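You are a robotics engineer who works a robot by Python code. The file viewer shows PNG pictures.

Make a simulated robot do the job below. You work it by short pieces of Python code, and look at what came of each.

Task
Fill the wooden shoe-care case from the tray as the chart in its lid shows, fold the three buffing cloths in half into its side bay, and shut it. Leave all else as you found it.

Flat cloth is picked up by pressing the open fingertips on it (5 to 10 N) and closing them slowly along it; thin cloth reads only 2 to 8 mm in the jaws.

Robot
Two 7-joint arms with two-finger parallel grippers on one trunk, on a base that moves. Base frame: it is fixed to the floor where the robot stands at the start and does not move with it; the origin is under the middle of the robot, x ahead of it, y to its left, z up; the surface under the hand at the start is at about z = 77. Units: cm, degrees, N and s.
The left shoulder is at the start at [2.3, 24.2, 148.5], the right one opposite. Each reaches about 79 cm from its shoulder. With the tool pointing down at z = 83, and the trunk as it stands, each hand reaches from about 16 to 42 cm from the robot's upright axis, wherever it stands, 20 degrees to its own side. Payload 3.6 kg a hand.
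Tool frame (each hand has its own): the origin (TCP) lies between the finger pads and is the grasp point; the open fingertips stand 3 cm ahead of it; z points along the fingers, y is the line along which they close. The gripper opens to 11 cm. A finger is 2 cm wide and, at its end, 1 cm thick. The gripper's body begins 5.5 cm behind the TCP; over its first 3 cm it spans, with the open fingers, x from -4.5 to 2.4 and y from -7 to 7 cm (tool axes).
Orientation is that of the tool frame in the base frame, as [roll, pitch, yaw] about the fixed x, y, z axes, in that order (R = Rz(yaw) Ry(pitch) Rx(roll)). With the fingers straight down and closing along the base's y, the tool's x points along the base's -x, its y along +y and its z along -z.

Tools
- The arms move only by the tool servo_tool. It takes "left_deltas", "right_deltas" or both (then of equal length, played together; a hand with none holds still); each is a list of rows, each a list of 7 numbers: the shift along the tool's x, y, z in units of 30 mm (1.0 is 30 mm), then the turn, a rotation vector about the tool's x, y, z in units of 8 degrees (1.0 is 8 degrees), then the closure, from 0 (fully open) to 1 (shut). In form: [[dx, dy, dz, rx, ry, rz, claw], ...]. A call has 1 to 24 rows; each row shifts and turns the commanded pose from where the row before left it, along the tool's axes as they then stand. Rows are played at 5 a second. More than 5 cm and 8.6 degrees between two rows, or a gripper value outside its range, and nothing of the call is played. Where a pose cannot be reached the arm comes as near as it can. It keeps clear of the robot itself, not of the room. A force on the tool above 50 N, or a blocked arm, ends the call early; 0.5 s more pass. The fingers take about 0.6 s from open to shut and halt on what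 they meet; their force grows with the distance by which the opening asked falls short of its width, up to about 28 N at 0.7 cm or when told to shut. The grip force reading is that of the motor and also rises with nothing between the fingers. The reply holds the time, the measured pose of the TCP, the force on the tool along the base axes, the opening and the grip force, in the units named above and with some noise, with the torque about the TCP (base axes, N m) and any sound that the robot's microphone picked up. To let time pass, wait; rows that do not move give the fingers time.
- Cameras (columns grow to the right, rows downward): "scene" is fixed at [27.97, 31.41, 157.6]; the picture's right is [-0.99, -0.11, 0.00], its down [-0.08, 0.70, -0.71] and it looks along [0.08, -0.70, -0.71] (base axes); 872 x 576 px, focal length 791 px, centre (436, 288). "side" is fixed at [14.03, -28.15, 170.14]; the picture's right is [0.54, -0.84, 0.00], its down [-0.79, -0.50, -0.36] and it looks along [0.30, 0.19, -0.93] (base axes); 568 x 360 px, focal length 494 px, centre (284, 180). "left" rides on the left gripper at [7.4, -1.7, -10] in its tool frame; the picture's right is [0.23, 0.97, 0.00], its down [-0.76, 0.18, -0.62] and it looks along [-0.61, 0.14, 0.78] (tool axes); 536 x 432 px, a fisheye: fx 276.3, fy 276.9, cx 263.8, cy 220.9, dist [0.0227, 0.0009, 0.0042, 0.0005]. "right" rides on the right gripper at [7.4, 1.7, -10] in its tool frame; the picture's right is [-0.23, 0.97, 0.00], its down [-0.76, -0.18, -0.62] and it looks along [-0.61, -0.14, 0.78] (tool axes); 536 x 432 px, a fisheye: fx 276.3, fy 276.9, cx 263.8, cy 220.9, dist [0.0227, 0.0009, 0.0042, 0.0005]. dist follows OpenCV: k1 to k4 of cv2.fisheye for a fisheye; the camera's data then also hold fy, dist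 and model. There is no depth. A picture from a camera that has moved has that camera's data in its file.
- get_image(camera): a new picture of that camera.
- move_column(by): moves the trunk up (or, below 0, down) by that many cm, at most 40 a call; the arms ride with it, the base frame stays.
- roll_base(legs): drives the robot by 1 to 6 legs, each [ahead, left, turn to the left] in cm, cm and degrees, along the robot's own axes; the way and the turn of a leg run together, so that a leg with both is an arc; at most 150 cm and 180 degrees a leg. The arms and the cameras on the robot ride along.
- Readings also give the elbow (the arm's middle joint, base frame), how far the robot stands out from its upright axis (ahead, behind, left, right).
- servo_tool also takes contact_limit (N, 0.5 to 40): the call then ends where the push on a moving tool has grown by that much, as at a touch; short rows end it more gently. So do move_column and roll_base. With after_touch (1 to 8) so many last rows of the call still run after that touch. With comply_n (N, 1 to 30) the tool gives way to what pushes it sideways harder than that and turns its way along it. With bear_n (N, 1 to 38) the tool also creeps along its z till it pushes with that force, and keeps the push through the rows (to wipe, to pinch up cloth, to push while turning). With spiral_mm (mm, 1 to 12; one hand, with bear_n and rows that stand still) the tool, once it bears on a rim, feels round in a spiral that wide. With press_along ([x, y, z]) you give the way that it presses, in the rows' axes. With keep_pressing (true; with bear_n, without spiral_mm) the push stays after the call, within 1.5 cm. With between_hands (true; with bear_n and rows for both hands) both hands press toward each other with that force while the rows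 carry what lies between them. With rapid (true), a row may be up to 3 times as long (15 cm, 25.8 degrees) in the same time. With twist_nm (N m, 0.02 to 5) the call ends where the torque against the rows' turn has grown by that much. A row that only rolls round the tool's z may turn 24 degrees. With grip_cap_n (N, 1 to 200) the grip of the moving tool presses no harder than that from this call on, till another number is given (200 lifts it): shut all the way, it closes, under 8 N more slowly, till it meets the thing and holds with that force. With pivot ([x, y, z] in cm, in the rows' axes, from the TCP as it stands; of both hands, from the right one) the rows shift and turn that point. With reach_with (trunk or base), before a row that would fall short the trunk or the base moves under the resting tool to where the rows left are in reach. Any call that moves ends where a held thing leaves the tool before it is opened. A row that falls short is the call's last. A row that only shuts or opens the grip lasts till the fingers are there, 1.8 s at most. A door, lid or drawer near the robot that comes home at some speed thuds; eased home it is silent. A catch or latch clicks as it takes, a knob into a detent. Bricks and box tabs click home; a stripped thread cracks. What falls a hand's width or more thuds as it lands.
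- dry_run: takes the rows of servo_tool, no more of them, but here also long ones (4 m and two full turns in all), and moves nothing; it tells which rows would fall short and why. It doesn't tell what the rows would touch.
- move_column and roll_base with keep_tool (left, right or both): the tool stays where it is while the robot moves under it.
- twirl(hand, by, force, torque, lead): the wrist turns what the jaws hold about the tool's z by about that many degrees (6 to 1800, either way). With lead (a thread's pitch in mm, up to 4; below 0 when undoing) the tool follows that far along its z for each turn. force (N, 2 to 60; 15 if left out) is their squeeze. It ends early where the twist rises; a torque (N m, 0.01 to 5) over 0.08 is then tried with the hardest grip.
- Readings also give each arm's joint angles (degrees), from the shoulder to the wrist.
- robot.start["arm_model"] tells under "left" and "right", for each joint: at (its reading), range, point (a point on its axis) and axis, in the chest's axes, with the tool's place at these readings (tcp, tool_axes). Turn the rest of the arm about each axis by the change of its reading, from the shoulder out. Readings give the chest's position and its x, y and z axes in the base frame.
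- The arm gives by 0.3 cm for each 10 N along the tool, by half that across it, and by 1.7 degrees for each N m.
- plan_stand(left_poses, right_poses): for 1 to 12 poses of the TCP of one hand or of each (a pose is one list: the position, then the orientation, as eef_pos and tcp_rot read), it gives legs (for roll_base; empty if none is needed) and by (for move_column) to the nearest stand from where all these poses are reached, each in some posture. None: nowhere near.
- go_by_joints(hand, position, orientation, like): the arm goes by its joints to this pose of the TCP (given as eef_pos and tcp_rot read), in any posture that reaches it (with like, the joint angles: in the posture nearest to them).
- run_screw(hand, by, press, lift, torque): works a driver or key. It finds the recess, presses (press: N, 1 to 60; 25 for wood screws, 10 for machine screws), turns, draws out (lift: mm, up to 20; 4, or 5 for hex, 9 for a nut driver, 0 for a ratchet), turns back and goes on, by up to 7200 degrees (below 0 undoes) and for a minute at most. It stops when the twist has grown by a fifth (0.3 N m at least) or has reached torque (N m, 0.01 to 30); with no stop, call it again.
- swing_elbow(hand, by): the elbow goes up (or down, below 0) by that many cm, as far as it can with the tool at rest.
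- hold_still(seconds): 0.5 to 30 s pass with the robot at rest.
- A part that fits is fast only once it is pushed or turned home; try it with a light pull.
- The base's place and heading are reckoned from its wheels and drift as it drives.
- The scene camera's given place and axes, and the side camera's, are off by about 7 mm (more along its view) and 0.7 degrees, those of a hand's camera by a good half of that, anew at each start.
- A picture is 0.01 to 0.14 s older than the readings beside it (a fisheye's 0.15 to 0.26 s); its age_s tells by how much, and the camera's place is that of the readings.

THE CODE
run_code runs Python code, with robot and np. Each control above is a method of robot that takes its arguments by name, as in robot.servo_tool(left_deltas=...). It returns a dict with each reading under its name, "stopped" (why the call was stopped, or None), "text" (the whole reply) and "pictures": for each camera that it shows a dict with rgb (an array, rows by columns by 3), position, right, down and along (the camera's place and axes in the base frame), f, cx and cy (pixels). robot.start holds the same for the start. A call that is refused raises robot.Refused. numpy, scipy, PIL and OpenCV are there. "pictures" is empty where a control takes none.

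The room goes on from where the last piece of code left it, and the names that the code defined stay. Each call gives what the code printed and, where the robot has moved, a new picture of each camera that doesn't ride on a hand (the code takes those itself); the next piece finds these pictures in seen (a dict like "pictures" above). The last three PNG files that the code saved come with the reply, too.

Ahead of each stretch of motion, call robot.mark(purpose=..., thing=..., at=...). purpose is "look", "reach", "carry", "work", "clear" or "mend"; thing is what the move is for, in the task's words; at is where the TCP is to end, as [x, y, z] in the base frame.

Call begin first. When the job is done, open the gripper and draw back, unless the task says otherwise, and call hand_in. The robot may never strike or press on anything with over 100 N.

Request:
begin()

```text
The code runs in /workdir/runs/start0.
time_s: 0.0
left_eef_pos: [28.69, -3.35, 113.37]
left_tcp_rot: [179.8, 0.3, -179.9]
left_contact_force: [0.0, 0.0, 0.0]
left_moment: [0.0, 0.0, 0.0]
left_opening: 11.0
left_finger_force: 0.0
left_joint angles: [63.1, 7.7, -94.1, 104.6, 96.8, -109.4, 133.4]
left_elbow: [30.01, 25.41, 134.01]
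right_eef_pos: [20.07, -19.7, 109.57]
right_tcp_rot: [-179.9, 0.0, -179.7]
right_contact_force: [0.0, 0.0, 0.0]
right_moment: [0.0, 0.0, 0.0]
right_opening: 11.0
right_finger_force: 0.2
right_joint angles: [-15.3, 21.2, -22.7, 138.0, 130.5, 151.7, 150.4]
right_elbow: [-3.09, -34.42, 119.4]
trunk travel left (down, up): [-59.8, 16.5]
robot x, y, heading: [-0.01, 0.14, -0.2]
stands out: [37.0, 28.0, 31.0, 42.0]
chest position: [0.32, -0.02, 148.48]
chest axes: [[1.0, 0.0, -0.0075], [0.0, 1.0, 0.0001], [0.0075, -0.0001, 1.0]]
at 0 s; pictures: scene, side
```

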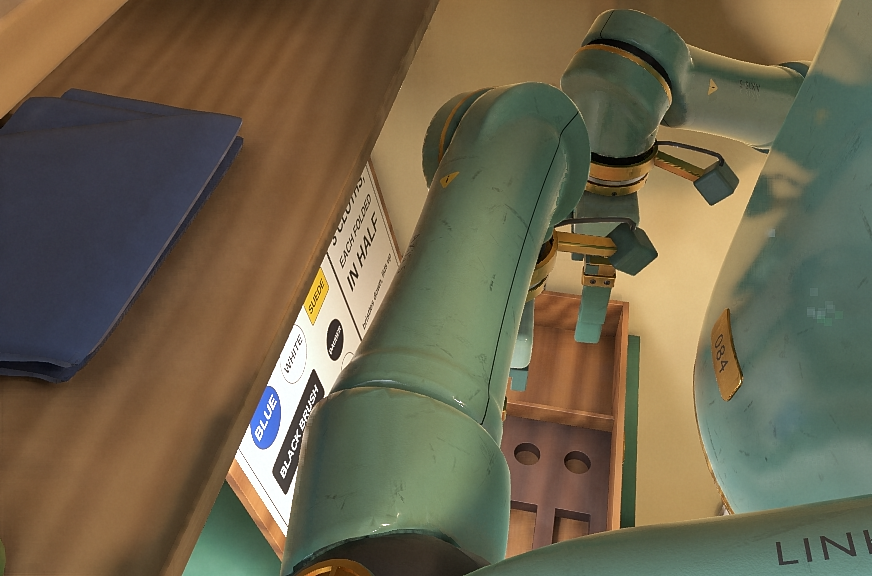

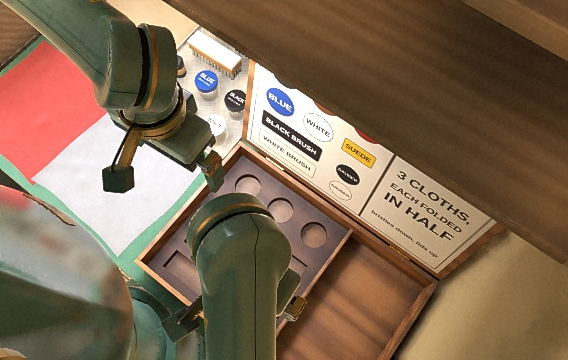

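```python
import os, json
from PIL import Image
print(os.getcwd())
print(robot.start.keys())
print(robot.start['text'])
print(json.dumps(robot.start['arm_model'], default=lambda o: np.array(o).tolist()))
P={}
for c in ['scene','side','left','right']:
    r=robot.get_image(camera=c)
    print(r.keys())
    p=r['pictures'][c]
    P[c]=p
    print({k:v for k,v in p.items() if k!='rgb'})
def save(p,name,s=1,box=None):
    im=Image.fromarray(p['rgb'] if isinstance(p,dict) else p)
    if box: im=im.crop(box)
    if s!=1: im=im.resize((int(im.width*s),int(im.height*s)),Image.LANCZOS)
    im.save(name)
save(P['side'],'side.png',3)
save(P['left'],'left.png',2)
save(P['right'],'right.png',2)
```

```text
/workdir/runs/start0
dict_keys(['stopped', 'text', 'time_s', 'left_eef_pos', 'left_tcp_rot', 'left_contact_force', 'left_moment', 'left_opening', 'left_finger_force', 'left_joint angles', 'left_elbow', 'right_eef_pos', 'right_tcp_rot', 'right_contact_force', 'right_moment', 'right_opening', 'right_finger_force', 'right_joint angles', 'right_elbow', 'trunk travel left (down, up)', 'robot x, y, heading', 'stands out', 'chest position', 'chest axes', 'pictures', 'arm_model'])
time_s: 0.0
left_eef_pos: [28.69, -3.35, 113.37]
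left_tcp_rot: [179.8, 0.3, -179.9]
left_contact_force: [0.0, 0.0, 0.0]
left_moment: [0.0, 0.0, 0.0]
left_opening: 11.0
left_finger_force: 0.0
left_joint angles: [63.1, 7.7, -94.1, 104.6, 96.8, -109.4, 133.4]
left_elbow: [30.01, 25.41, 134.01]
right_eef_pos: [20.07, -19.7, 109.57]
right_tcp_rot: [-179.9, 0.0, -179.7]
right_contact_force: [0.0, 0.0, 0.0]
right_moment: [0.0, 0.0, 0.0]
right_opening: 11.0
right_finger_force: 0.2
right_joint angles: [-15.3, 21.2, -22.7, 138.0, 130.5, 151.7, 150.4]
right_elbow: [-3.09, -34.42, 119.4]
trunk travel left (down, up): [-59.8, 16.5]
robot x, y, heading: [-0.01, 0.14, -0.2]
stands out: [37.0, 28.0, 31.0, 42.0]
chest position: [0.32, -0.02, 148.48]
chest axes: [[1.0, 0.0, -0.0075], [0.0, 1.0, 0.0001], [0.0075, -0.0001, 1.0]]
{"left": {"at": [63.14, 7.65, -94.08, 104.59, 96.84, -109.41, 133.36], "range": [[-66.0, 170.0], [-23.0, 147.0], [-147.0, 147.0], [2.0, 144.0], [-164.0, 164.0], [-164.0, 164.0], [-172.0, 172.0]], "point": [[1.96, 17.38, 0.02], [1.96, 24.18, 0.02], [10.24, 25.43, -4.17], [29.81, 25.46, -14.3], [31.08, 15.98, -15.72], [28.36, -3.41, -15.85], [28.43, -3.39, -21.35]], "axis": [[0.0, -1.0, 0.0001], [0.4515, 0.0001, 0.8923], [-0.8843, -0.1331, 0.4475], [-0.4589, 0.0705, -0.8857], [0.1391, 0.9903, 0.0067], [-0.6376, 0.5913, 0.4938], [-0.0137, -0.0039, 0.9999]], "slides": [false, false, false, false, false, false, false], "tcp": [28.62, -3.34, -34.85], "tool_axes": [[-0.9999, -0.002, -0.0137], [-0.0021, 1.0, 0.0039], [0.0137, 0.0039, -0.9999]]}, "right": {"at": [-15.26, 21.24, -22.66, 138.0, 130.5, 151.67, 150.43], "range": [[-66.0, 170.0], [-23.0, 147.0], [-147.0, 147.0], [2.0, 144.0], [-164.0, 164.0], [-164.0, 164.0], [-172.0, 172.0]], "point": [[1.96, -17.35, 0.03], [1.96, -24.16, 0.03], [-0.33, -27.55, -8.39], [-3.2,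 -34.41, -29.13], [5.12, -29.65, -27.87], [19.87, -19.67, -19.73], [19.92, -19.68, -25.23]], "axis": [[0.0, -1.0, 0.0001], [-0.9648, 0.0, 0.263], [-0.2452, -0.3623, -0.8992], [0.4595, -0.8601, 0.2213], [0.7534, 0.5095, 0.4157], [0.4281, 0.7546, -0.4974], [0.0085, -0.0011, -1.0]], "slides": [false, false, false, false, false, false, false], "tcp": [20.03, -19.69, -38.73], "tool_axes": [[-1.0, -0.0046, -0.0085], [-0.0046, 1.0, -0.0011], [0.0085, -0.0011, -1.0]]}}
dict_keys(['stopped', 'text', 'taken', 'pictures'])
{'position': array([ 27.97,  31.41, 157.6 ]), 'right': array([-0.9935, -0.1135,  0.    ]), 'down': array([-0.0801,  0.7006, -0.7091]), 'along': array([ 0.0805, -0.7045, -0.7051]), 'f': 791.3, 'cx': 436.0, 'cy': 288.0, 'age_s': 0.039}
dict_keys(['stopped', 'text', 'taken', 'pictures'])
{'position': array([ 14.03, -28.15, 170.14]), 'right': array([ 0.5357, -0.8444,  0.    ]), 'down': array([-0.7881, -0.4999, -0.3591]), 'along': array([ 0.3033,  0.1924, -0.9333]), 'f': 494.5, 'cx': 284.0, 'cy': 180.0, 'age_s': 0.042}
dict_keys(['stopped', 'text', 'taken', 'pictures'])
{'position': array([ 21.29,  -5.11, 123.32]), 'right': array([-0.2273,  0.9738,  0.0027]), 'down': array([0.7576, 0.1751, 0.6288]), 'along': array([ 0.6119,  0.1451, -0.7775]), 'f': 276.3, 'cx': 263.8, 'cy': 220.9, 'fy': 276.9, 'dist': array([0.0227, 0.0009, 0.0042, 0.0005]), 'model': 'fisheye', 'age_s': 0.24}
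dict_keys(['stopped', 'text', 'taken', 'pictures'])
{'position': array([ 12.72, -18.04, 119.63]), 'right': array([ 2.244e-01,  9.745e-01, -2.000e-04]), 'down': array([ 0.7612, -0.1751,  0.6244]), 'along': array([ 0.6084, -0.1403, -0.7812]), 'f': 276.3, 'cx': 263.8, 'cy': 220.9, 'fy': 276.9, 'dist': array([0.0227, 0.0009, 0.0042, 0.0005]), 'model': 'fisheye', 'age_s': 0.184}
at 0 s; pictures: side.png, left.png, right.png
```

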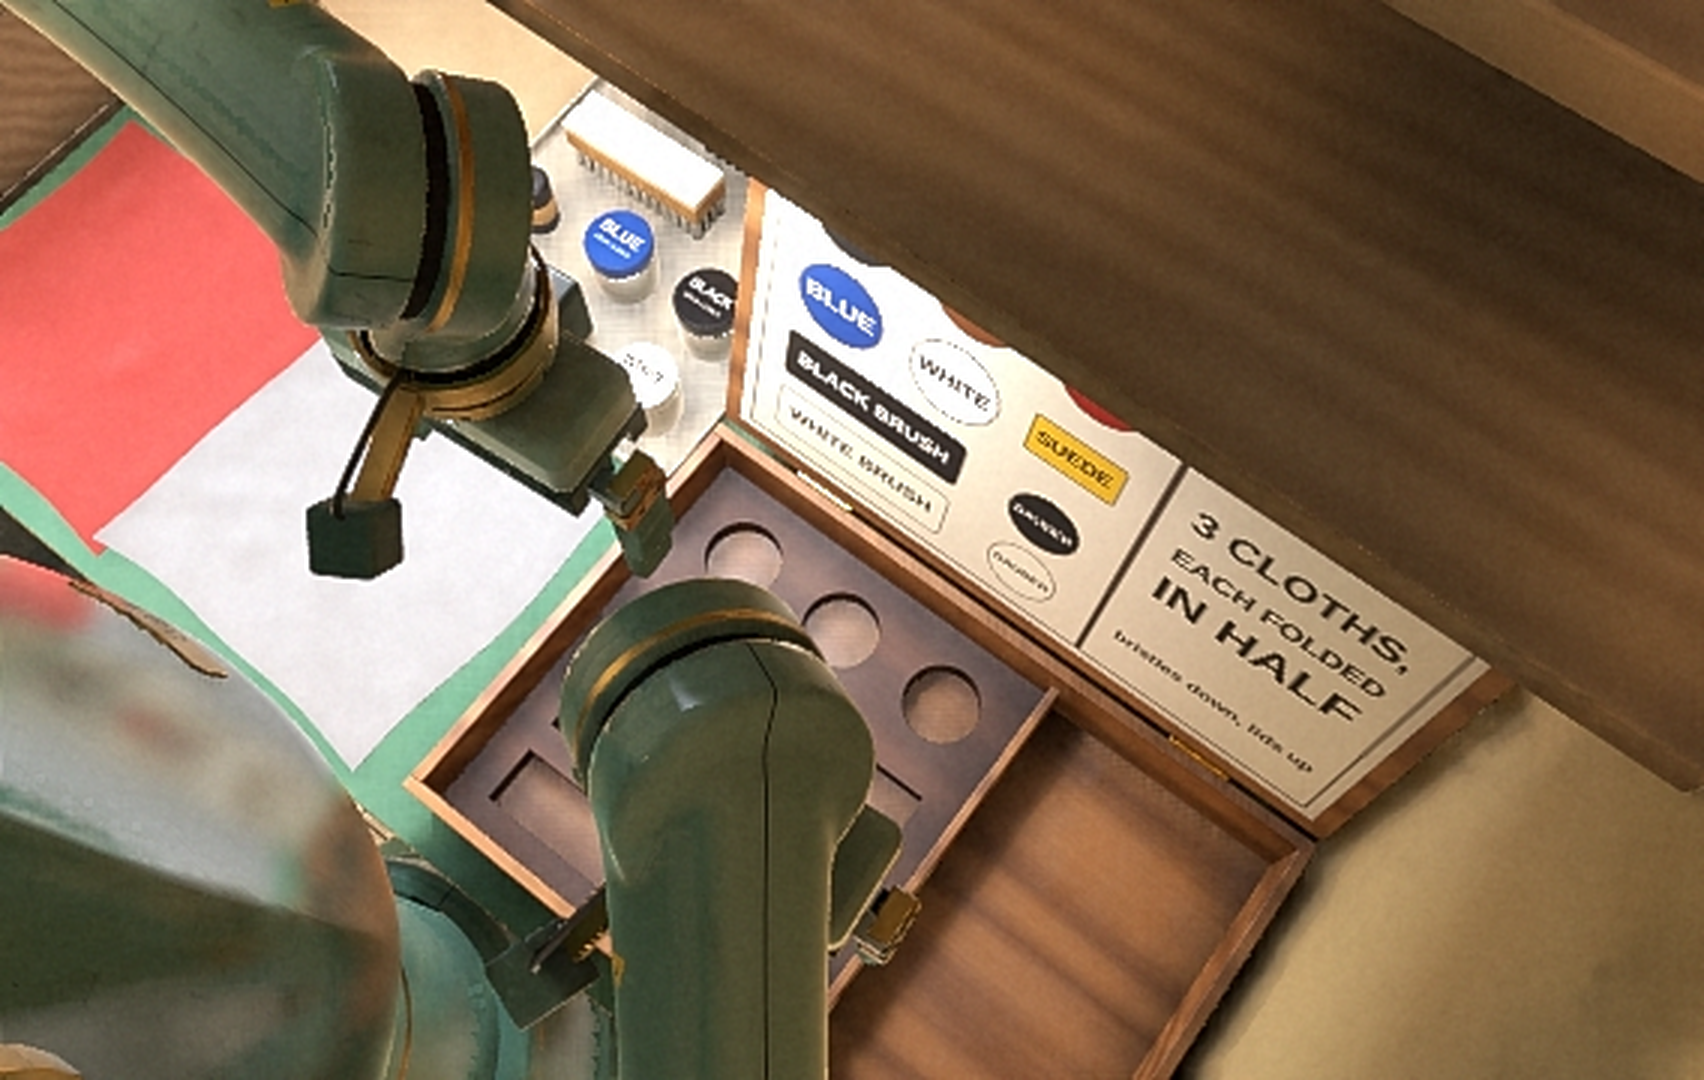

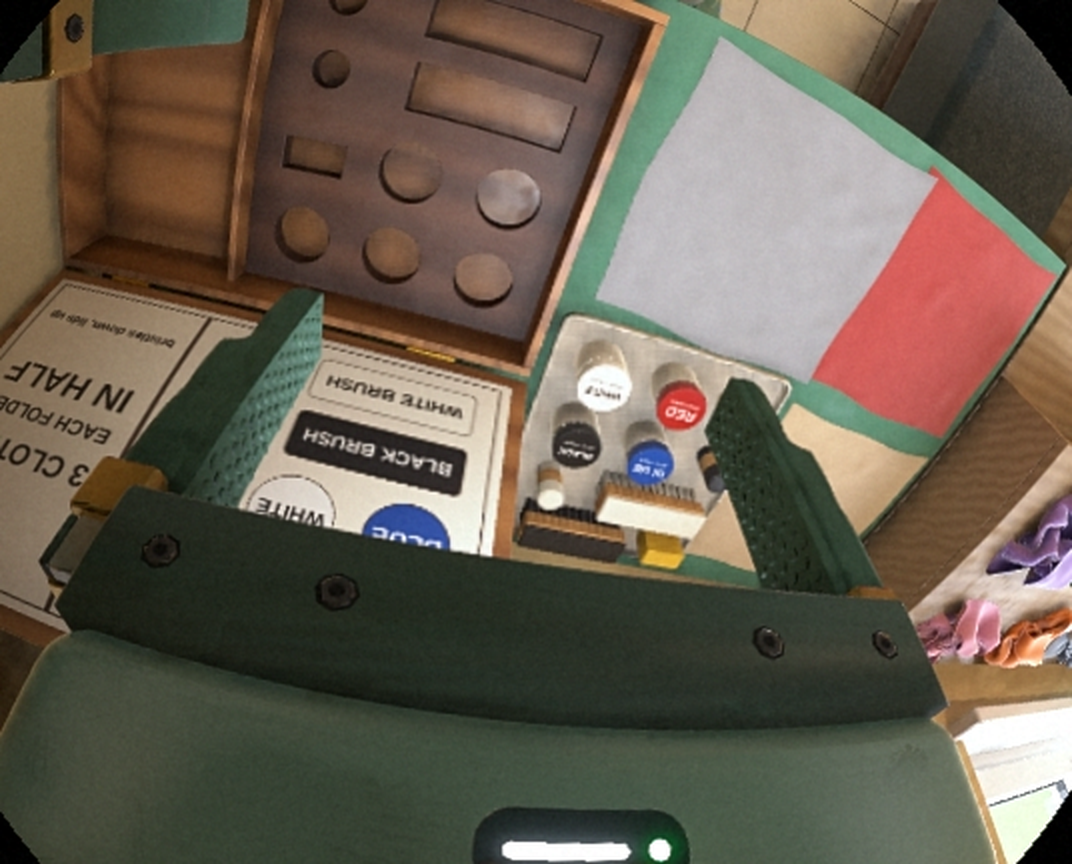

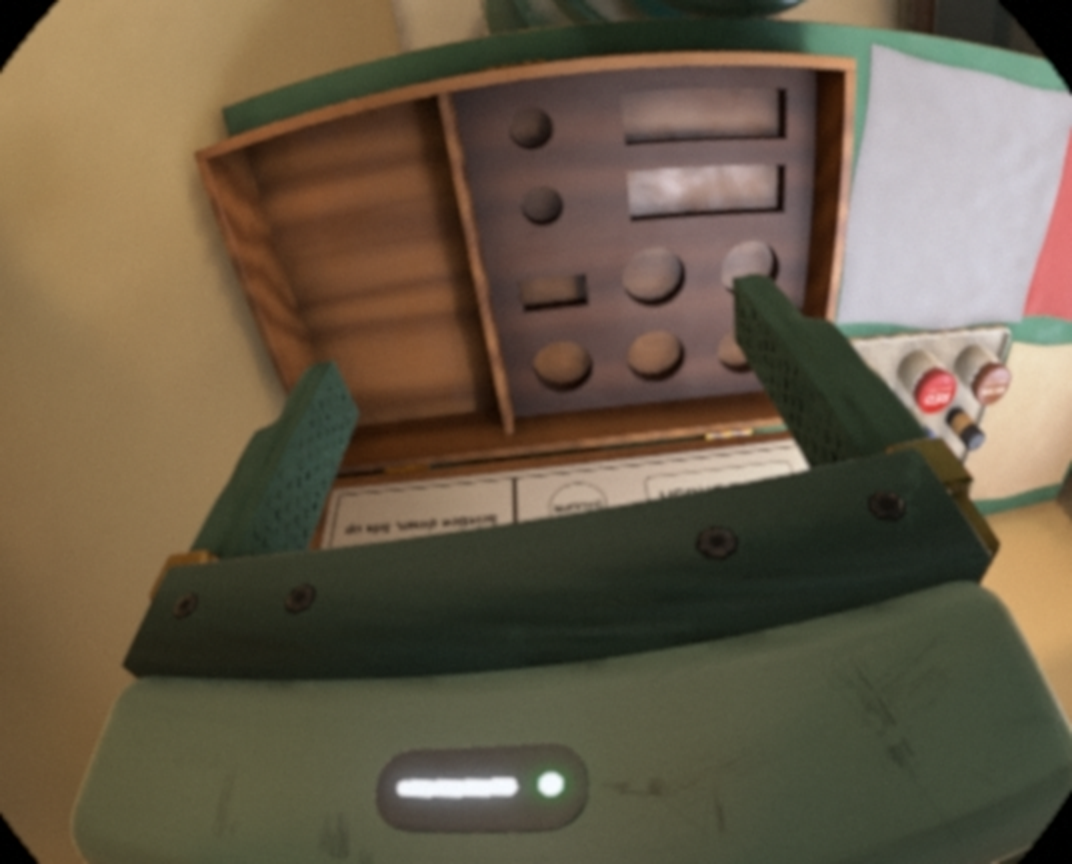

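```python
import cv2
from PIL import ImageDraw
from scipy.spatial.transform import Rotation as Rot
def axes(p):
    A=np.array([p['right'],p['down'],p['along']],float)
    u,s,vt=np.linalg.svd(A); return u@vt
def proj(p,X):
    X=np.asarray(X,float); c=(X-p['position'])@axes(p).T
    if p.get('model')=='fisheye':
        r=np.hypot(c[...,0],c[...,1])+1e-12; th=np.arctan2(r,c[...,2]); k=p['dist']
        td=th*(1+k[0]*th**2+k[1]*th**4+k[2]*th**6+k[3]*th**8)
        return np.stack([p['f']*td*c[...,0]/r+p['cx'],p['fy']*td*c[...,1]/r+p['cy']],-1)
    return np.stack([p['f']*c[...,0]/c[...,2]+p['cx'],p['f']*c[...,1]/c[...,2]+p['cy']],-1)
def ray(p,uv):
    u,v=uv
    if p.get('model')=='fisheye':
        x=(u-p['cx'])/p['f']; y=(v-p['cy'])/p['fy']; td=np.hypot(x,y)+1e-12; th=td; k=p['dist']
        for i in range(20):
            th=td/(1+k[0]*th**2+k[1]*th**4+k[2]*th**6+k[3]*th**8)
        d=np.array([np.sin(th)*x/td,np.sin(th)*y/td,np.cos(th)])
    else:
        d=np.array([(u-p['cx'])/p['f'],(v-p['cy'])/p['f'],1]); d/=np.linalg.norm(d)
    return d@axes(p)
def onz(p,uv,z):
    d=ray(p,uv); return p['position']+d*(z-p['position'][2])/d[2]
def tri(obs):
    A=np.zeros((3,3));b=np.zeros(3)
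    for p,uv in obs:
        d=ray(p,uv);M=np.eye(3)-np.outer(d,d);A+=M;b+=M@p['position']
    X=np.linalg.solve(A,b)
    e=[np.linalg.norm(np.cross(X-p['position'],ray(p,uv))) for p,uv in obs]
    return X.round(2),np.round(e,2)
def ortho(p,z,x0,x1,y0,y1,s=15,name=None,grid=5):
    # image up = +x, image left = +y
    xs=np.arange(x1,x0,-1/s); ys=np.arange(y1,y0,-1/s)
    Y,X=np.meshgrid(ys,xs)
    uv=proj(p,np.stack([X,Y,np.full_like(X,z)],-1)).astype(np.float32)
    im=Image.fromarray(cv2.remap(p['rgb'],uv[...,0],uv[...,1],cv2.INTER_CUBIC))
    if grid:
        d=ImageDraw.Draw(im,'RGBA')
        for x in np.arange(np.ceil(x0/grid)*grid,x1,grid):
            d.line([(0,(x1-x)*s),(im.width,(x1-x)*s)],fill=(0,255,255,90)); d.text((2,(x1-x)*s),'x%g'%x,fill=(255,255,0,255))
        for y in np.arange(np.ceil(y0/grid)*grid,y1,grid):
            d.line([((y1-y)*s,0),((y1-y)*s,im.height)],fill=(0,255,255,90)); d.text(((y1-y)*s+2,2),'y%g'%y,fill=(255,255,0,255))
    if name: im.save(name)
    return im
for c in ['left','right','side']:
    ortho(P[c],77,5,75,-45,65,13,c+'_o.png')
```

```text
at 0 s; pictures: left_o.png, right_o.png, side_o.png
```

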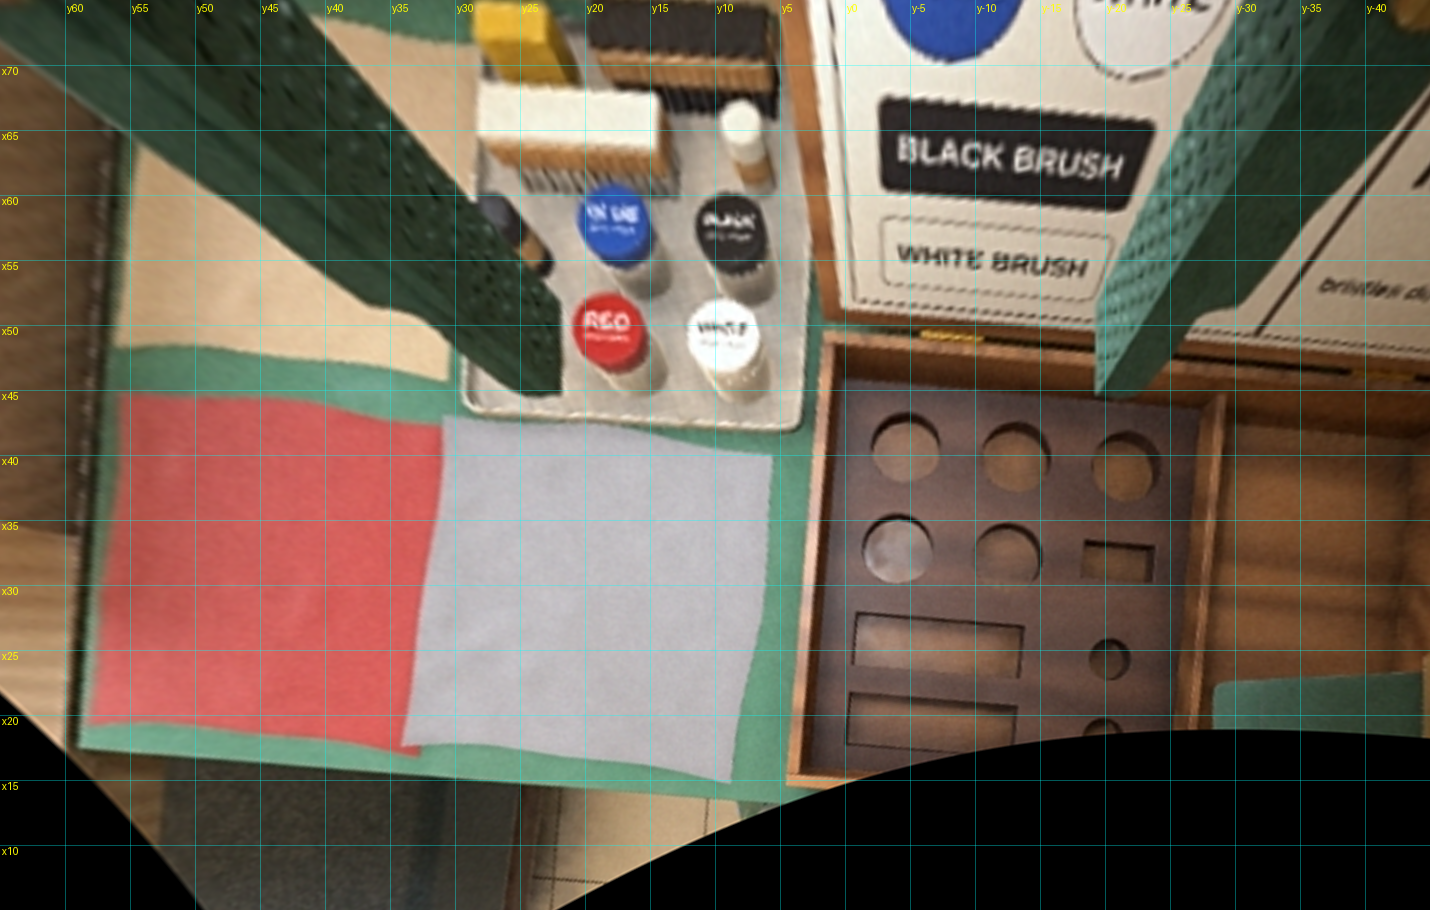

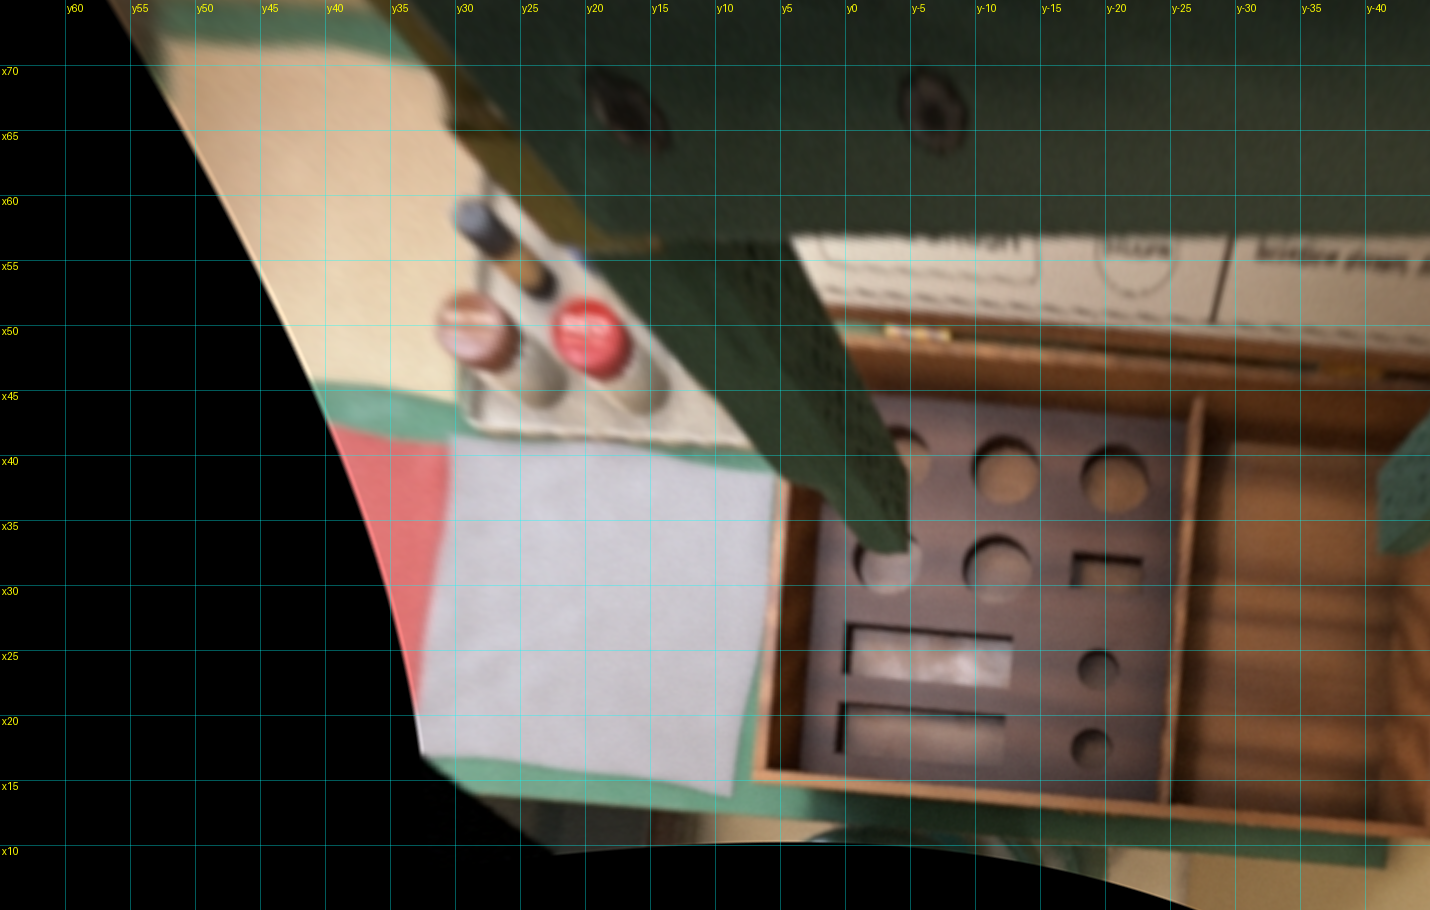

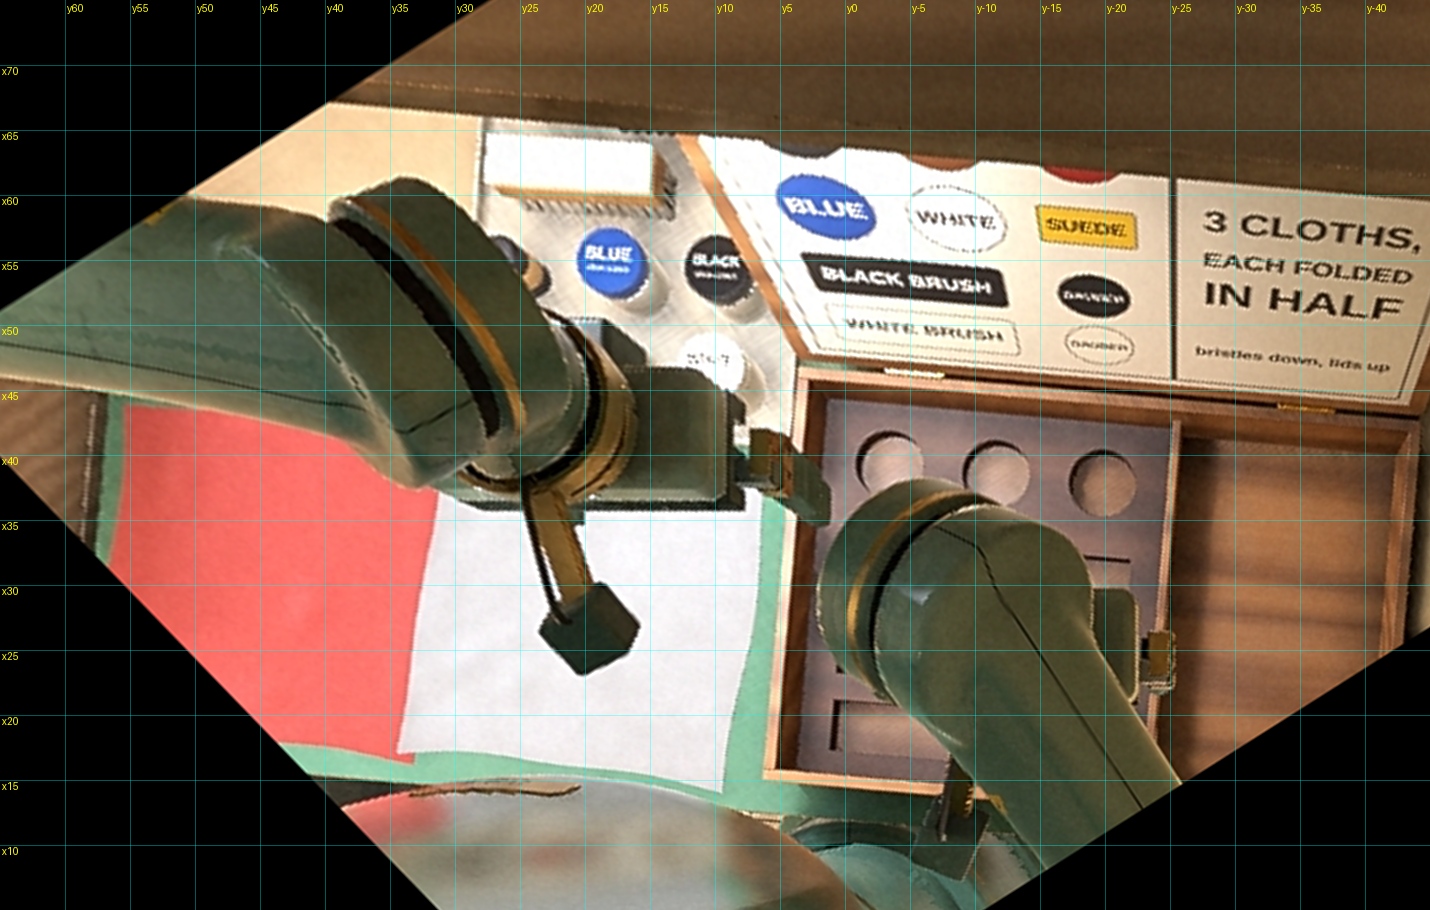

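```python
def o2uv(p,px,z=77,x1=75,y1=65,s=13):
    return proj(p,[x1-px[1]/s,y1-px[0]/s,z])
def T(**k):
    return tri([(P[c],o2uv(P[c],v)) for c,v in k.items()])
print('grey near right',T(left=(731,781),right=(731,796),side=(722,792)))
print('grey near left',T(left=(402,745),side=(397,752)))
print('case near left top outer',T(left=(787,783),right=(751,780),side=(763,778)))
print('case far left top outer',T(left=(823,332),side=(799,367)))
print('hole far mid',T(left=(1016,456),right=(1005,470),side=(996,474)))
print('hole far right',T(left=(1126,466),right=(1114,479),side=(1103,484)))
print('div far',T(left=(1219,396),right=(1198,399),side=(1178,422)))
print('hinge',T(left=(952,336),right=(917,333),side=(914,373)))
print('blue top',T(left=(613,222),side=(610,260)))
print('black top',T(left=(730,228),side=(718,268)))
print('white top',T(left=(723,333),side=(712,366)))
print('red top',T(left=(607,326),right=(586,329)))
print('brush w corner nl',T(left=(477,140),side=(485,183)))
print('brush w corner nr',T(left=(660,150),side=(652,196)))
print('chart white',T(left=(1153,8),side=(956,218)))
print('chart bb',T(left=(1012,157),side=(906,280)))
print('chart wb',T(left=(992,261),side=(924,330)))
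save(P['scene'],'scene.png',2)
save(P['left'],'left.png',5,(230,130,420,310))
```

```text
grey near right (array([14.17,  9.87, 75.02]), array([0.66, 0.38, 0.38]))
grey near left (array([17.35, 36.73, 73.76]), array([0.11, 0.11]))
case near left top outer (array([15.11,  3.74, 82.76]), array([0.65, 0.42, 0.41]))
case far left top outer (array([43.26,  0.16, 87.11]), array([0.07, 0.07]))
hole far mid (array([ 38.07, -12.44,  79.48]), array([0.82, 0.65, 0.43]))
hole far right (array([ 37.27, -20.39,  79.7 ]), array([0.8 , 0.64, 0.35]))
div far (array([ 41.2 , -25.97,  82.06]), array([0.71, 0.54, 0.29]))
hinge (array([43.93, -7.46, 84.28]), array([0.77, 0.62, 0.39]))
blue top (array([51.25, 13.75, 85.49]), array([0.1, 0.1]))
black top (array([50.56,  6.18, 85.83]), array([0.01, 0.01]))
white top (array([43.45,  6.28, 86.73]), array([0.06, 0.06]))
red top (array([47.43, 16.89, 80.22]), array([0.52, 0.52]))
brush w corner nl (array([56.99, 22.83, 84.83]), array([0.15, 0.15]))
brush w corner nr (array([55.61, 10.72, 85.68]), array([0.11, 0.11]))
chart white (array([ 46.5 , -13.8 , 101.47]), array([0.15, 0.15]))
chart bb (array([45.18, -9.6 , 96.67]), array([0.06, 0.06]))
chart wb (array([44.15, -9.44, 91.64]), array([0.15, 0.15]))
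at 0 s; pictures: scene.png, left.png
```

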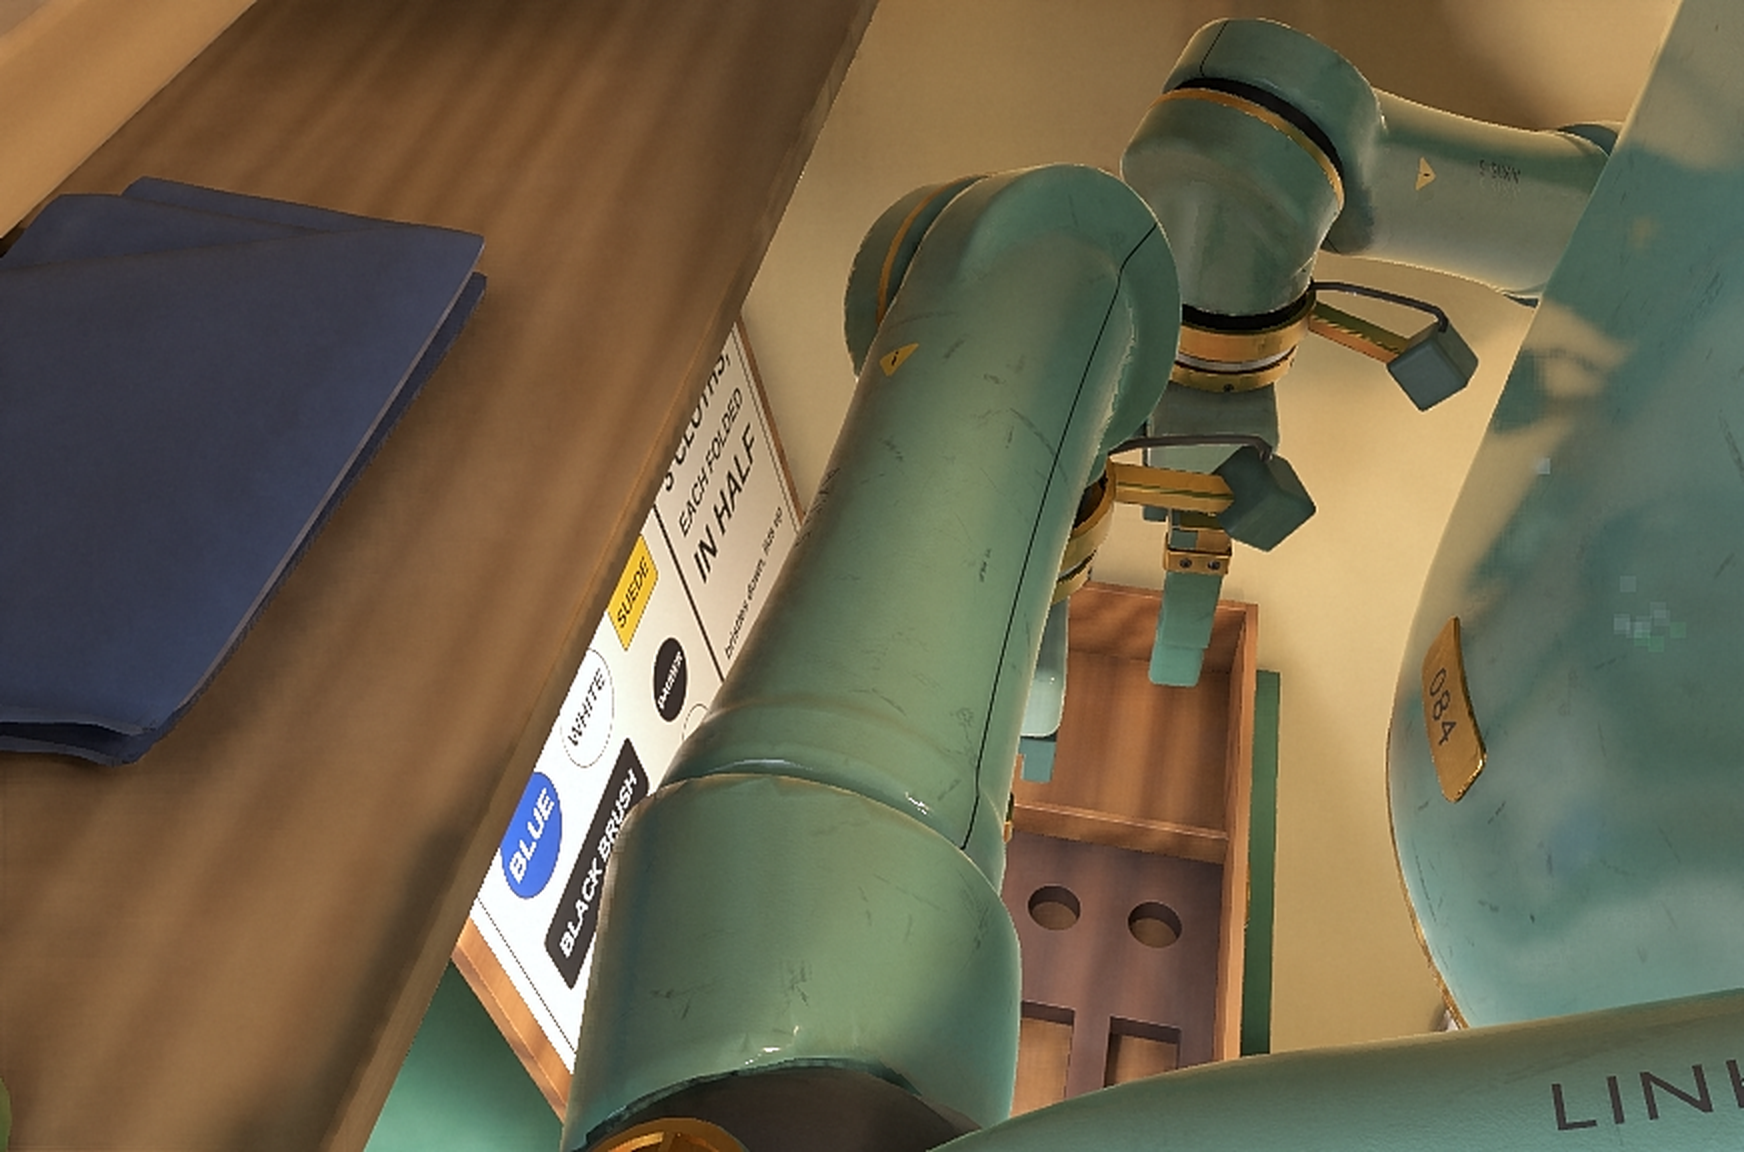

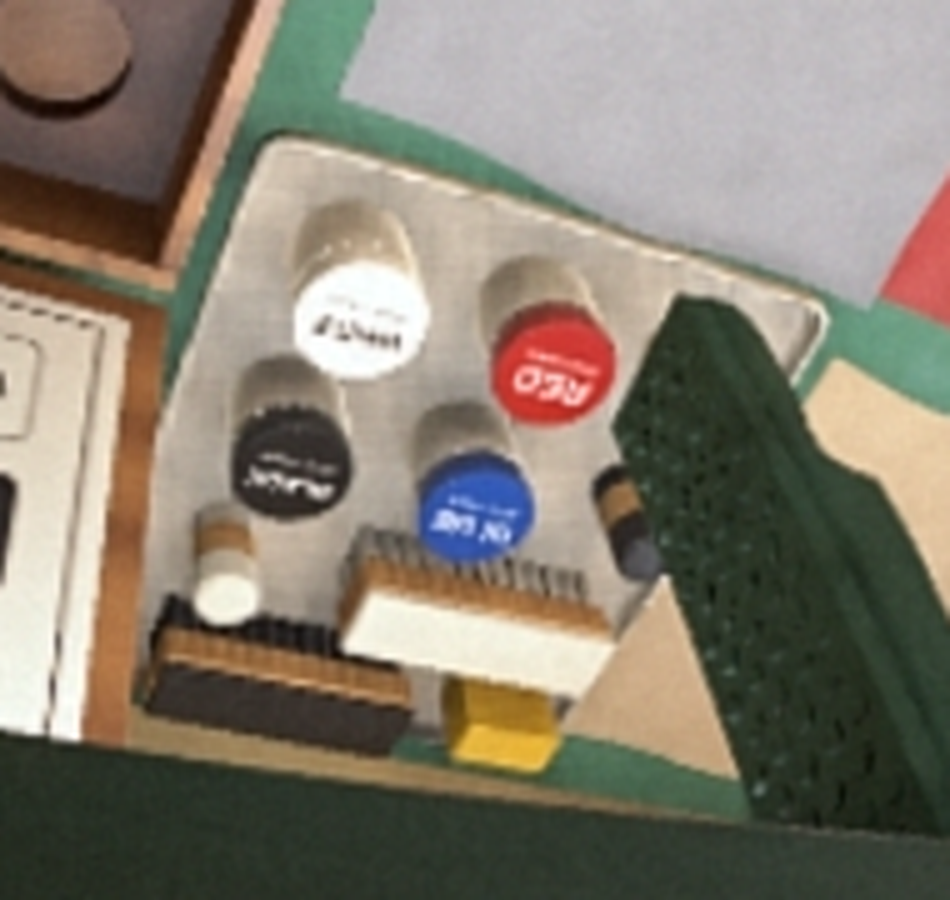

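```python
def plane(p,a,b):
    n=np.cross(ray(p,a),ray(p,b)); n/=np.linalg.norm(n); return n,n@p['position']
def line2(p,a,b,q,c,d):
    n1,d1=plane(p,a,b);n2,d2=plane(q,c,d)
    for y in [-40,-20,0,20,40]:
        print(np.linalg.solve(np.array([n1,n2,[0,1,0]]),[d1,d2,y]).round(1))
line2(P['scene'],(439,0),(182,576),P['side'],(163,0),(565,264))
print()
line2(P['scene'],(431,0),(161,576),P['side'],(175,0),(568,255))
print('chart', tri([(P['scene'],(532/2,835/2)),(P['side'],(841/3,305/3))]))
print('chart white', tri([(P['scene'],(587/2,709/2)),(P['side'],(954/3,382/3)),(P['left'],(290/2,515/2))]))
print('chart dauber', tri([(P['scene'],(671/2,679/2)),(P['side'],(1043/3,523/3))]))
print('dauber hole near', tri([(P['scene'],(1154/2,924/2)),(P['right'],(531/2,127/2))]))
print('dauber hole far', tri([(P['scene'],(1054/2,907/2)),(P['right'],(542/2,204/2)),(P['left'],(332/2,68/2))]))
print('case near right', tri([(P['scene'],(1258/2,604/2)),(P['right'],(195/2,153/2))]))
print('table near right', tri([(P['scene'],(1279/2,672/2)),(P['right'],(223/2,107/2))]))
print(robot.dry_run.__doc__)
print([a for a in dir(robot) if not a.startswith('_')])
```

```text
[ 33.6 -40.  129.7]
[ 35.2 -20.  129.9]
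[ 36.8   0.  130.1]
[ 38.5  20.  130.4]
[ 40.1  40.  130.6]

[ 32.8 -40.  132.8]
[ 35.  -20.  131.8]
[ 37.3   0.  130.7]
[ 39.5  20.  129.7]
[ 41.7  40.  128.7]
chart (array([ 46.86,  -6.65, 102.32]), array([0.01, 0.01]))
chart white (array([ 46.28, -13.76, 102.26]), array([0.06, 0.17, 0.22]))
chart dauber (array([ 44.33, -21.06,  96.41]), array([0.05, 0.05]))
dauber hole near (array([ 17.38, -18.96,  81.27]), array([0.51, 0.51]))
dauber hole far (array([ 23.33, -19.33,  80.84]), array([0.53, 0.84, 0.79]))
case near right (array([ 11.5 , -39.31,  86.8 ]), array([0.45, 0.45]))
table near right (array([  9.02, -39.53,  80.6 ]), array([0.48, 0.48]))
None
['Refused', 'start']
at 0 s; pictures: none, as the robot has not moved
```

```python
for uv in [(400,50),(398,5),(490,30),(420,40)]:
    print(uv,[onz(P['right'],(uv[0]/2,uv[1]/2),z).round(1) for z in (0,10)])
print('shelf end',onz(P['side'],(1692/3,790/3),130))
print('lid right',onz(P['side'],(1520/3,688/3),100))
def Rm(rpy): return Rot.from_euler('xyz',rpy,degrees=True).as_matrix()
def rows_to(p0,R0,p1,R1,n,g):
    rows=[];rv=Rot.from_matrix(R0.T@R1).as_rotvec()
    R=R0.copy()
    for i in range(n):
        d=R.T@((np.array(p1)-p0)/n)
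        rows.append([*(d/3),*(np.degrees(rv/n)/8),g]); R=R@Rot.from_rotvec(rv/n).as_matrix()
    return rows
S=robot.start
p0=np.array(S['left_eef_pos']);R0=Rm(S['left_tcp_rot'])
for tgt in [(45,7,85),(66,10,83),(30,0,85)]:
    r=robot.dry_run(left_deltas=rows_to(p0,R0,tgt,Rm([180,0,180]),4,0))
    print(r)
print(robot.plan_stand(left_poses=[[66,10,83,180,0,180],[18,-6,83,180,0,180]]))
print(robot.plan_stand(left_poses=[[45,7,83,180,0,180],[30,-12,83,180,0,180]]))
```

```text
(400, 50) [array([  2.9, -41.9,   0. ]), array([  3.7, -39.9,  10. ])]
(398, 5) [array([ -6.3, -39.7,   0. ]), array([ -4.7, -37.9,  10. ])]
(490, 30) [array([  4. , -23.6,   0. ]), array([  4.7, -23.1,  10. ])]
(420, 40) [array([  2.1, -37.5,   0. ]), array([  3. , -35.9,  10. ])]
shelf end [ 33.16545973 -43.09437413 130.        ]
lid right [ 47.74570908 -45.35529948 100.        ]
{'stopped': None, 'text': 'left hand would fall short: row 4 (row 4: the arm is stretched; short by 4.5 cm and 0.0 degrees; the last pose is in reach with the trunk moved by -15.0 cm; with reach_with the robot looks for a place from which the rows are in reach)', 'left hand would fall short': 'row 4 (row 4: the arm is stretched; short by 4.5 cm and 0.0 degrees; the last pose is in reach with the trunk moved by -15.0 cm; with reach_with the robot looks for a place from which the rows are in reach)', 'pictures': {}}
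{'stopped': None, 'text': 'left hand would fall short: row 3, 4 (row 3: the arm is stretched; short by 10.4 cm and 0.0 degrees; the last pose is in reach with the trunk moved by -45.0 cm; with reach_with the robot looks for a place from which the rows are in reach)', 'left hand would fall short': 'row 3, 4 (row 3: the arm is stretched; short by 10.4 cm and 0.0 degrees; the last pose is in reach with the trunk moved by -45.0 cm; with reach_with the robot looks for a place from which the rows are in reach)', 'pictures': {}}
{'stopped': None, 'text': 'every row is in reach', 'every row is in reach': '', 'pictures': {}}
{'stopped': None, 'text': 'legs: [[0.0, 15.0, 0.0], [0.0, 0.0, -60.0]]\nby: -30.0', 'legs': [[0.0, 15.0, 0.0], [0.0, 0.0, -60.0]], 'by': -30.0, 'pictures': {}}
{'stopped': None, 'text': 'legs: [[0.0, 0.0, -15.0]]\nby: -20.0', 'legs': [[0.0, 0.0, -15.0]], 'by': -20.0, 'pictures': {}}
at 0 s; pictures: scene, side
```

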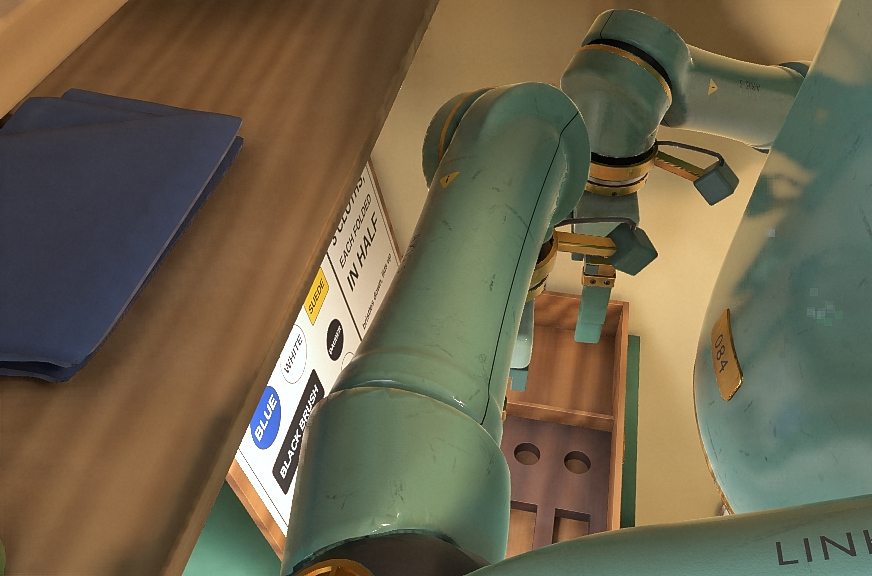

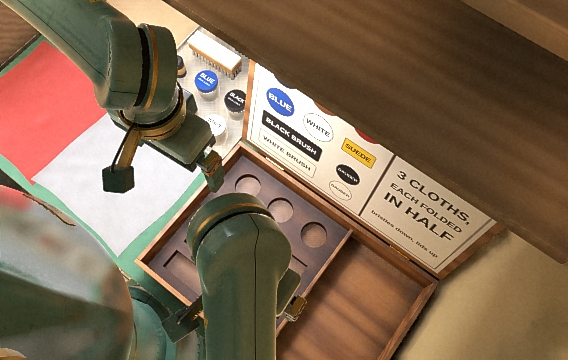

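```python
print('plate',tri([(P['scene'],(1455/2,705/2)),(P['side'],(150/3,630/3))]))
AM=robot.start['arm_model']
def fk(h,q,chest=None):
    m=AM[h];Rr=np.eye(3);t=np.zeros(3);pts=[];axs=[]
    for i in range(7):
        a=np.array(m['axis'][i]);a=a/np.linalg.norm(a);p=np.array(m['point'][i])
        pts.append(Rr@p+t);axs.append(Rr@a)
        Ri=cv2.Rodrigues(a*np.radians(q[i]-m['at'][i]))[0]
        t=t+Rr@(p-Ri@p);Rr=Rr@Ri
    tcp=Rr@np.array(m['tcp'])+t;Rt=Rr@np.array(m['tool_axes']).T
    pts=np.array(pts);axs=np.array(axs)
    if chest is not None:
        cp,cR=chest; return cR@tcp+cp,cR@Rt,pts@cR.T+cp,axs@cR.T
    return tcp,Rt,pts,axs
def chest_of(r): return np.array(r['chest position']),np.array(r['chest axes']).T
for h in ['left','right']:
    print(h,[np.round(x,2) for x in fk(h,S[h+'_joint angles'],chest_of(S))[:3]])
    print('zero',[np.round(x,2) for x in fk(h,[0]*7)])
# chest silhouettes on plane y=0 as seen from scene cam
def ony(p,uv,y):
    d=ray(p,uv); return p['position']+d*(y-p['position'][1])/d[1]
for uv in [(839,0),(812,70),(771,150),(737,210),(706,300),(694,370),(700,440),(722,495),(733,513)]:
    print(uv,ony(P['scene'],uv,0).round(1),ony(P['scene'],uv,-6).round(1))
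save(P['right'],'a.png',4,(150,0,536,100))
save(P['side'],'b.png',5,(0,150,260,360))
```

```text
plate (array([ 14.33,  -0.23, 122.55]), array([0.21, 0.21]))
left [array([ 28.68,  -3.32, 113.38]), array([[-1.  , -0.  ,  0.01],
       [-0.  ,  1.  ,  0.  ],
       [-0.01,  0.  , -1.  ]]), array([[  2.28,  17.36, 148.49],
       [  2.28,  24.16, 148.49],
       [ 10.52,  25.42, 144.23],
       [ 30.01,  25.47, 133.94],
       [ 31.27,  15.99, 132.5 ],
       [ 28.56,  -3.4 , 132.38],
       [ 28.59,  -3.38, 126.88]])]
zero [array([  1.99,  24.17, -78.99]), array([[-1.,  0.,  0.],
       [ 0.,  1., -0.],
       [-0., -0., -1.]]), array([[ 1.960e+00,  1.738e+01,  2.000e-02],
       [ 1.960e+00,  2.418e+01,  2.000e-02],
       [ 1.960e+00,  2.418e+01, -9.340e+00],
       [ 4.880e+00,  2.419e+01, -3.119e+01],
       [ 1.970e+00,  2.418e+01, -4.041e+01],
       [ 1.980e+00,  2.418e+01, -5.999e+01],
       [ 1.980e+00,  2.418e+01, -6.549e+01]]), array([[ 0.  , -1.  ,  0.  ],
       [ 1.  ,  0.  ,  0.  ],
       [-0.  ,  0.  ,  1.  ],
       [-0.  , -1.  ,  0.  ],
       [-0.  ,  0.  ,  1.  ],
       [-0.  , -0.87,  0.5 ],
       [-0.  ,  0.  ,  1.  ]])]
right [array([ 20.01, -19.66, 109.58]), array([[-1.  , -0.01, -0.  ],
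       [-0.01,  1.  ,  0.  ],
       [ 0.  ,  0.  , -1.  ]]), array([[ 2.2800e+00, -1.7370e+01,  1.4849e+02],
       [ 2.2800e+00, -2.4180e+01,  1.4849e+02],
       [-8.0000e-02, -2.7560e+01,  1.4009e+02],
       [-3.1200e+00, -3.4400e+01,  1.1937e+02],
       [ 5.2100e+00, -2.9640e+01,  1.2056e+02],
       [ 2.0020e+01, -1.9660e+01,  1.2859e+02],
       [ 2.0020e+01, -1.9670e+01,  1.2309e+02]])]
zero [array([  1.96, -24.16, -78.97]), array([[-1.,  0.,  0.],
       [ 0.,  1., -0.],
       [-0.,  0., -1.]]), array([[ 1.960e+00, -1.735e+01,  3.000e-02],
       [ 1.960e+00, -2.416e+01,  3.000e-02],
       [ 1.970e+00, -2.416e+01, -9.330e+00],
       [ 4.890e+00, -2.415e+01, -3.117e+01],
       [ 1.970e+00, -2.416e+01, -4.039e+01],
       [ 1.970e+00, -2.416e+01, -5.997e+01],
       [ 1.960e+00, -2.416e+01, -6.547e+01]]), array([[ 0.  , -1.  ,  0.  ],
       [-1.  , -0.  , -0.  ],
       [ 0.  , -0.  , -1.  ],
       [-0.  , -1.  ,  0.  ],
       [ 0.  , -0.  , -1.  ],
       [-0.  , -0.87, -0.5 ],
       [ 0.  , -0.  , -1.  ]])]
(839, 0) [ 15.7   0.  143.8] [ 13.4  -6.  141.2]
(812, 70) [ 15.8   0.  140.8] [ 13.4  -6.  137.6]
(771, 150) [ 16.3   0.  136.7] [ 14.   -6.  132.7]
(737, 210) [ 16.8   0.  133.2] [ 14.7  -6.  128.5]
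(706, 300) [ 16.8  -0.  126.9] [ 14.7  -6.  121. ]
(694, 370) [ 16.1   0.  121. ] [ 13.9  -6.  114.1]
(700, 440) [ 14.2   0.  114.1] [ 11.6  -6.  105.8]
(722, 495) [ 11.2   0.  107.8] [ 8.  -6.  98.3]
(733, 513) [  9.9   0.  105.6] [ 6.5 -6.  95.7]
at 0 s; pictures: a.png, b.png
```

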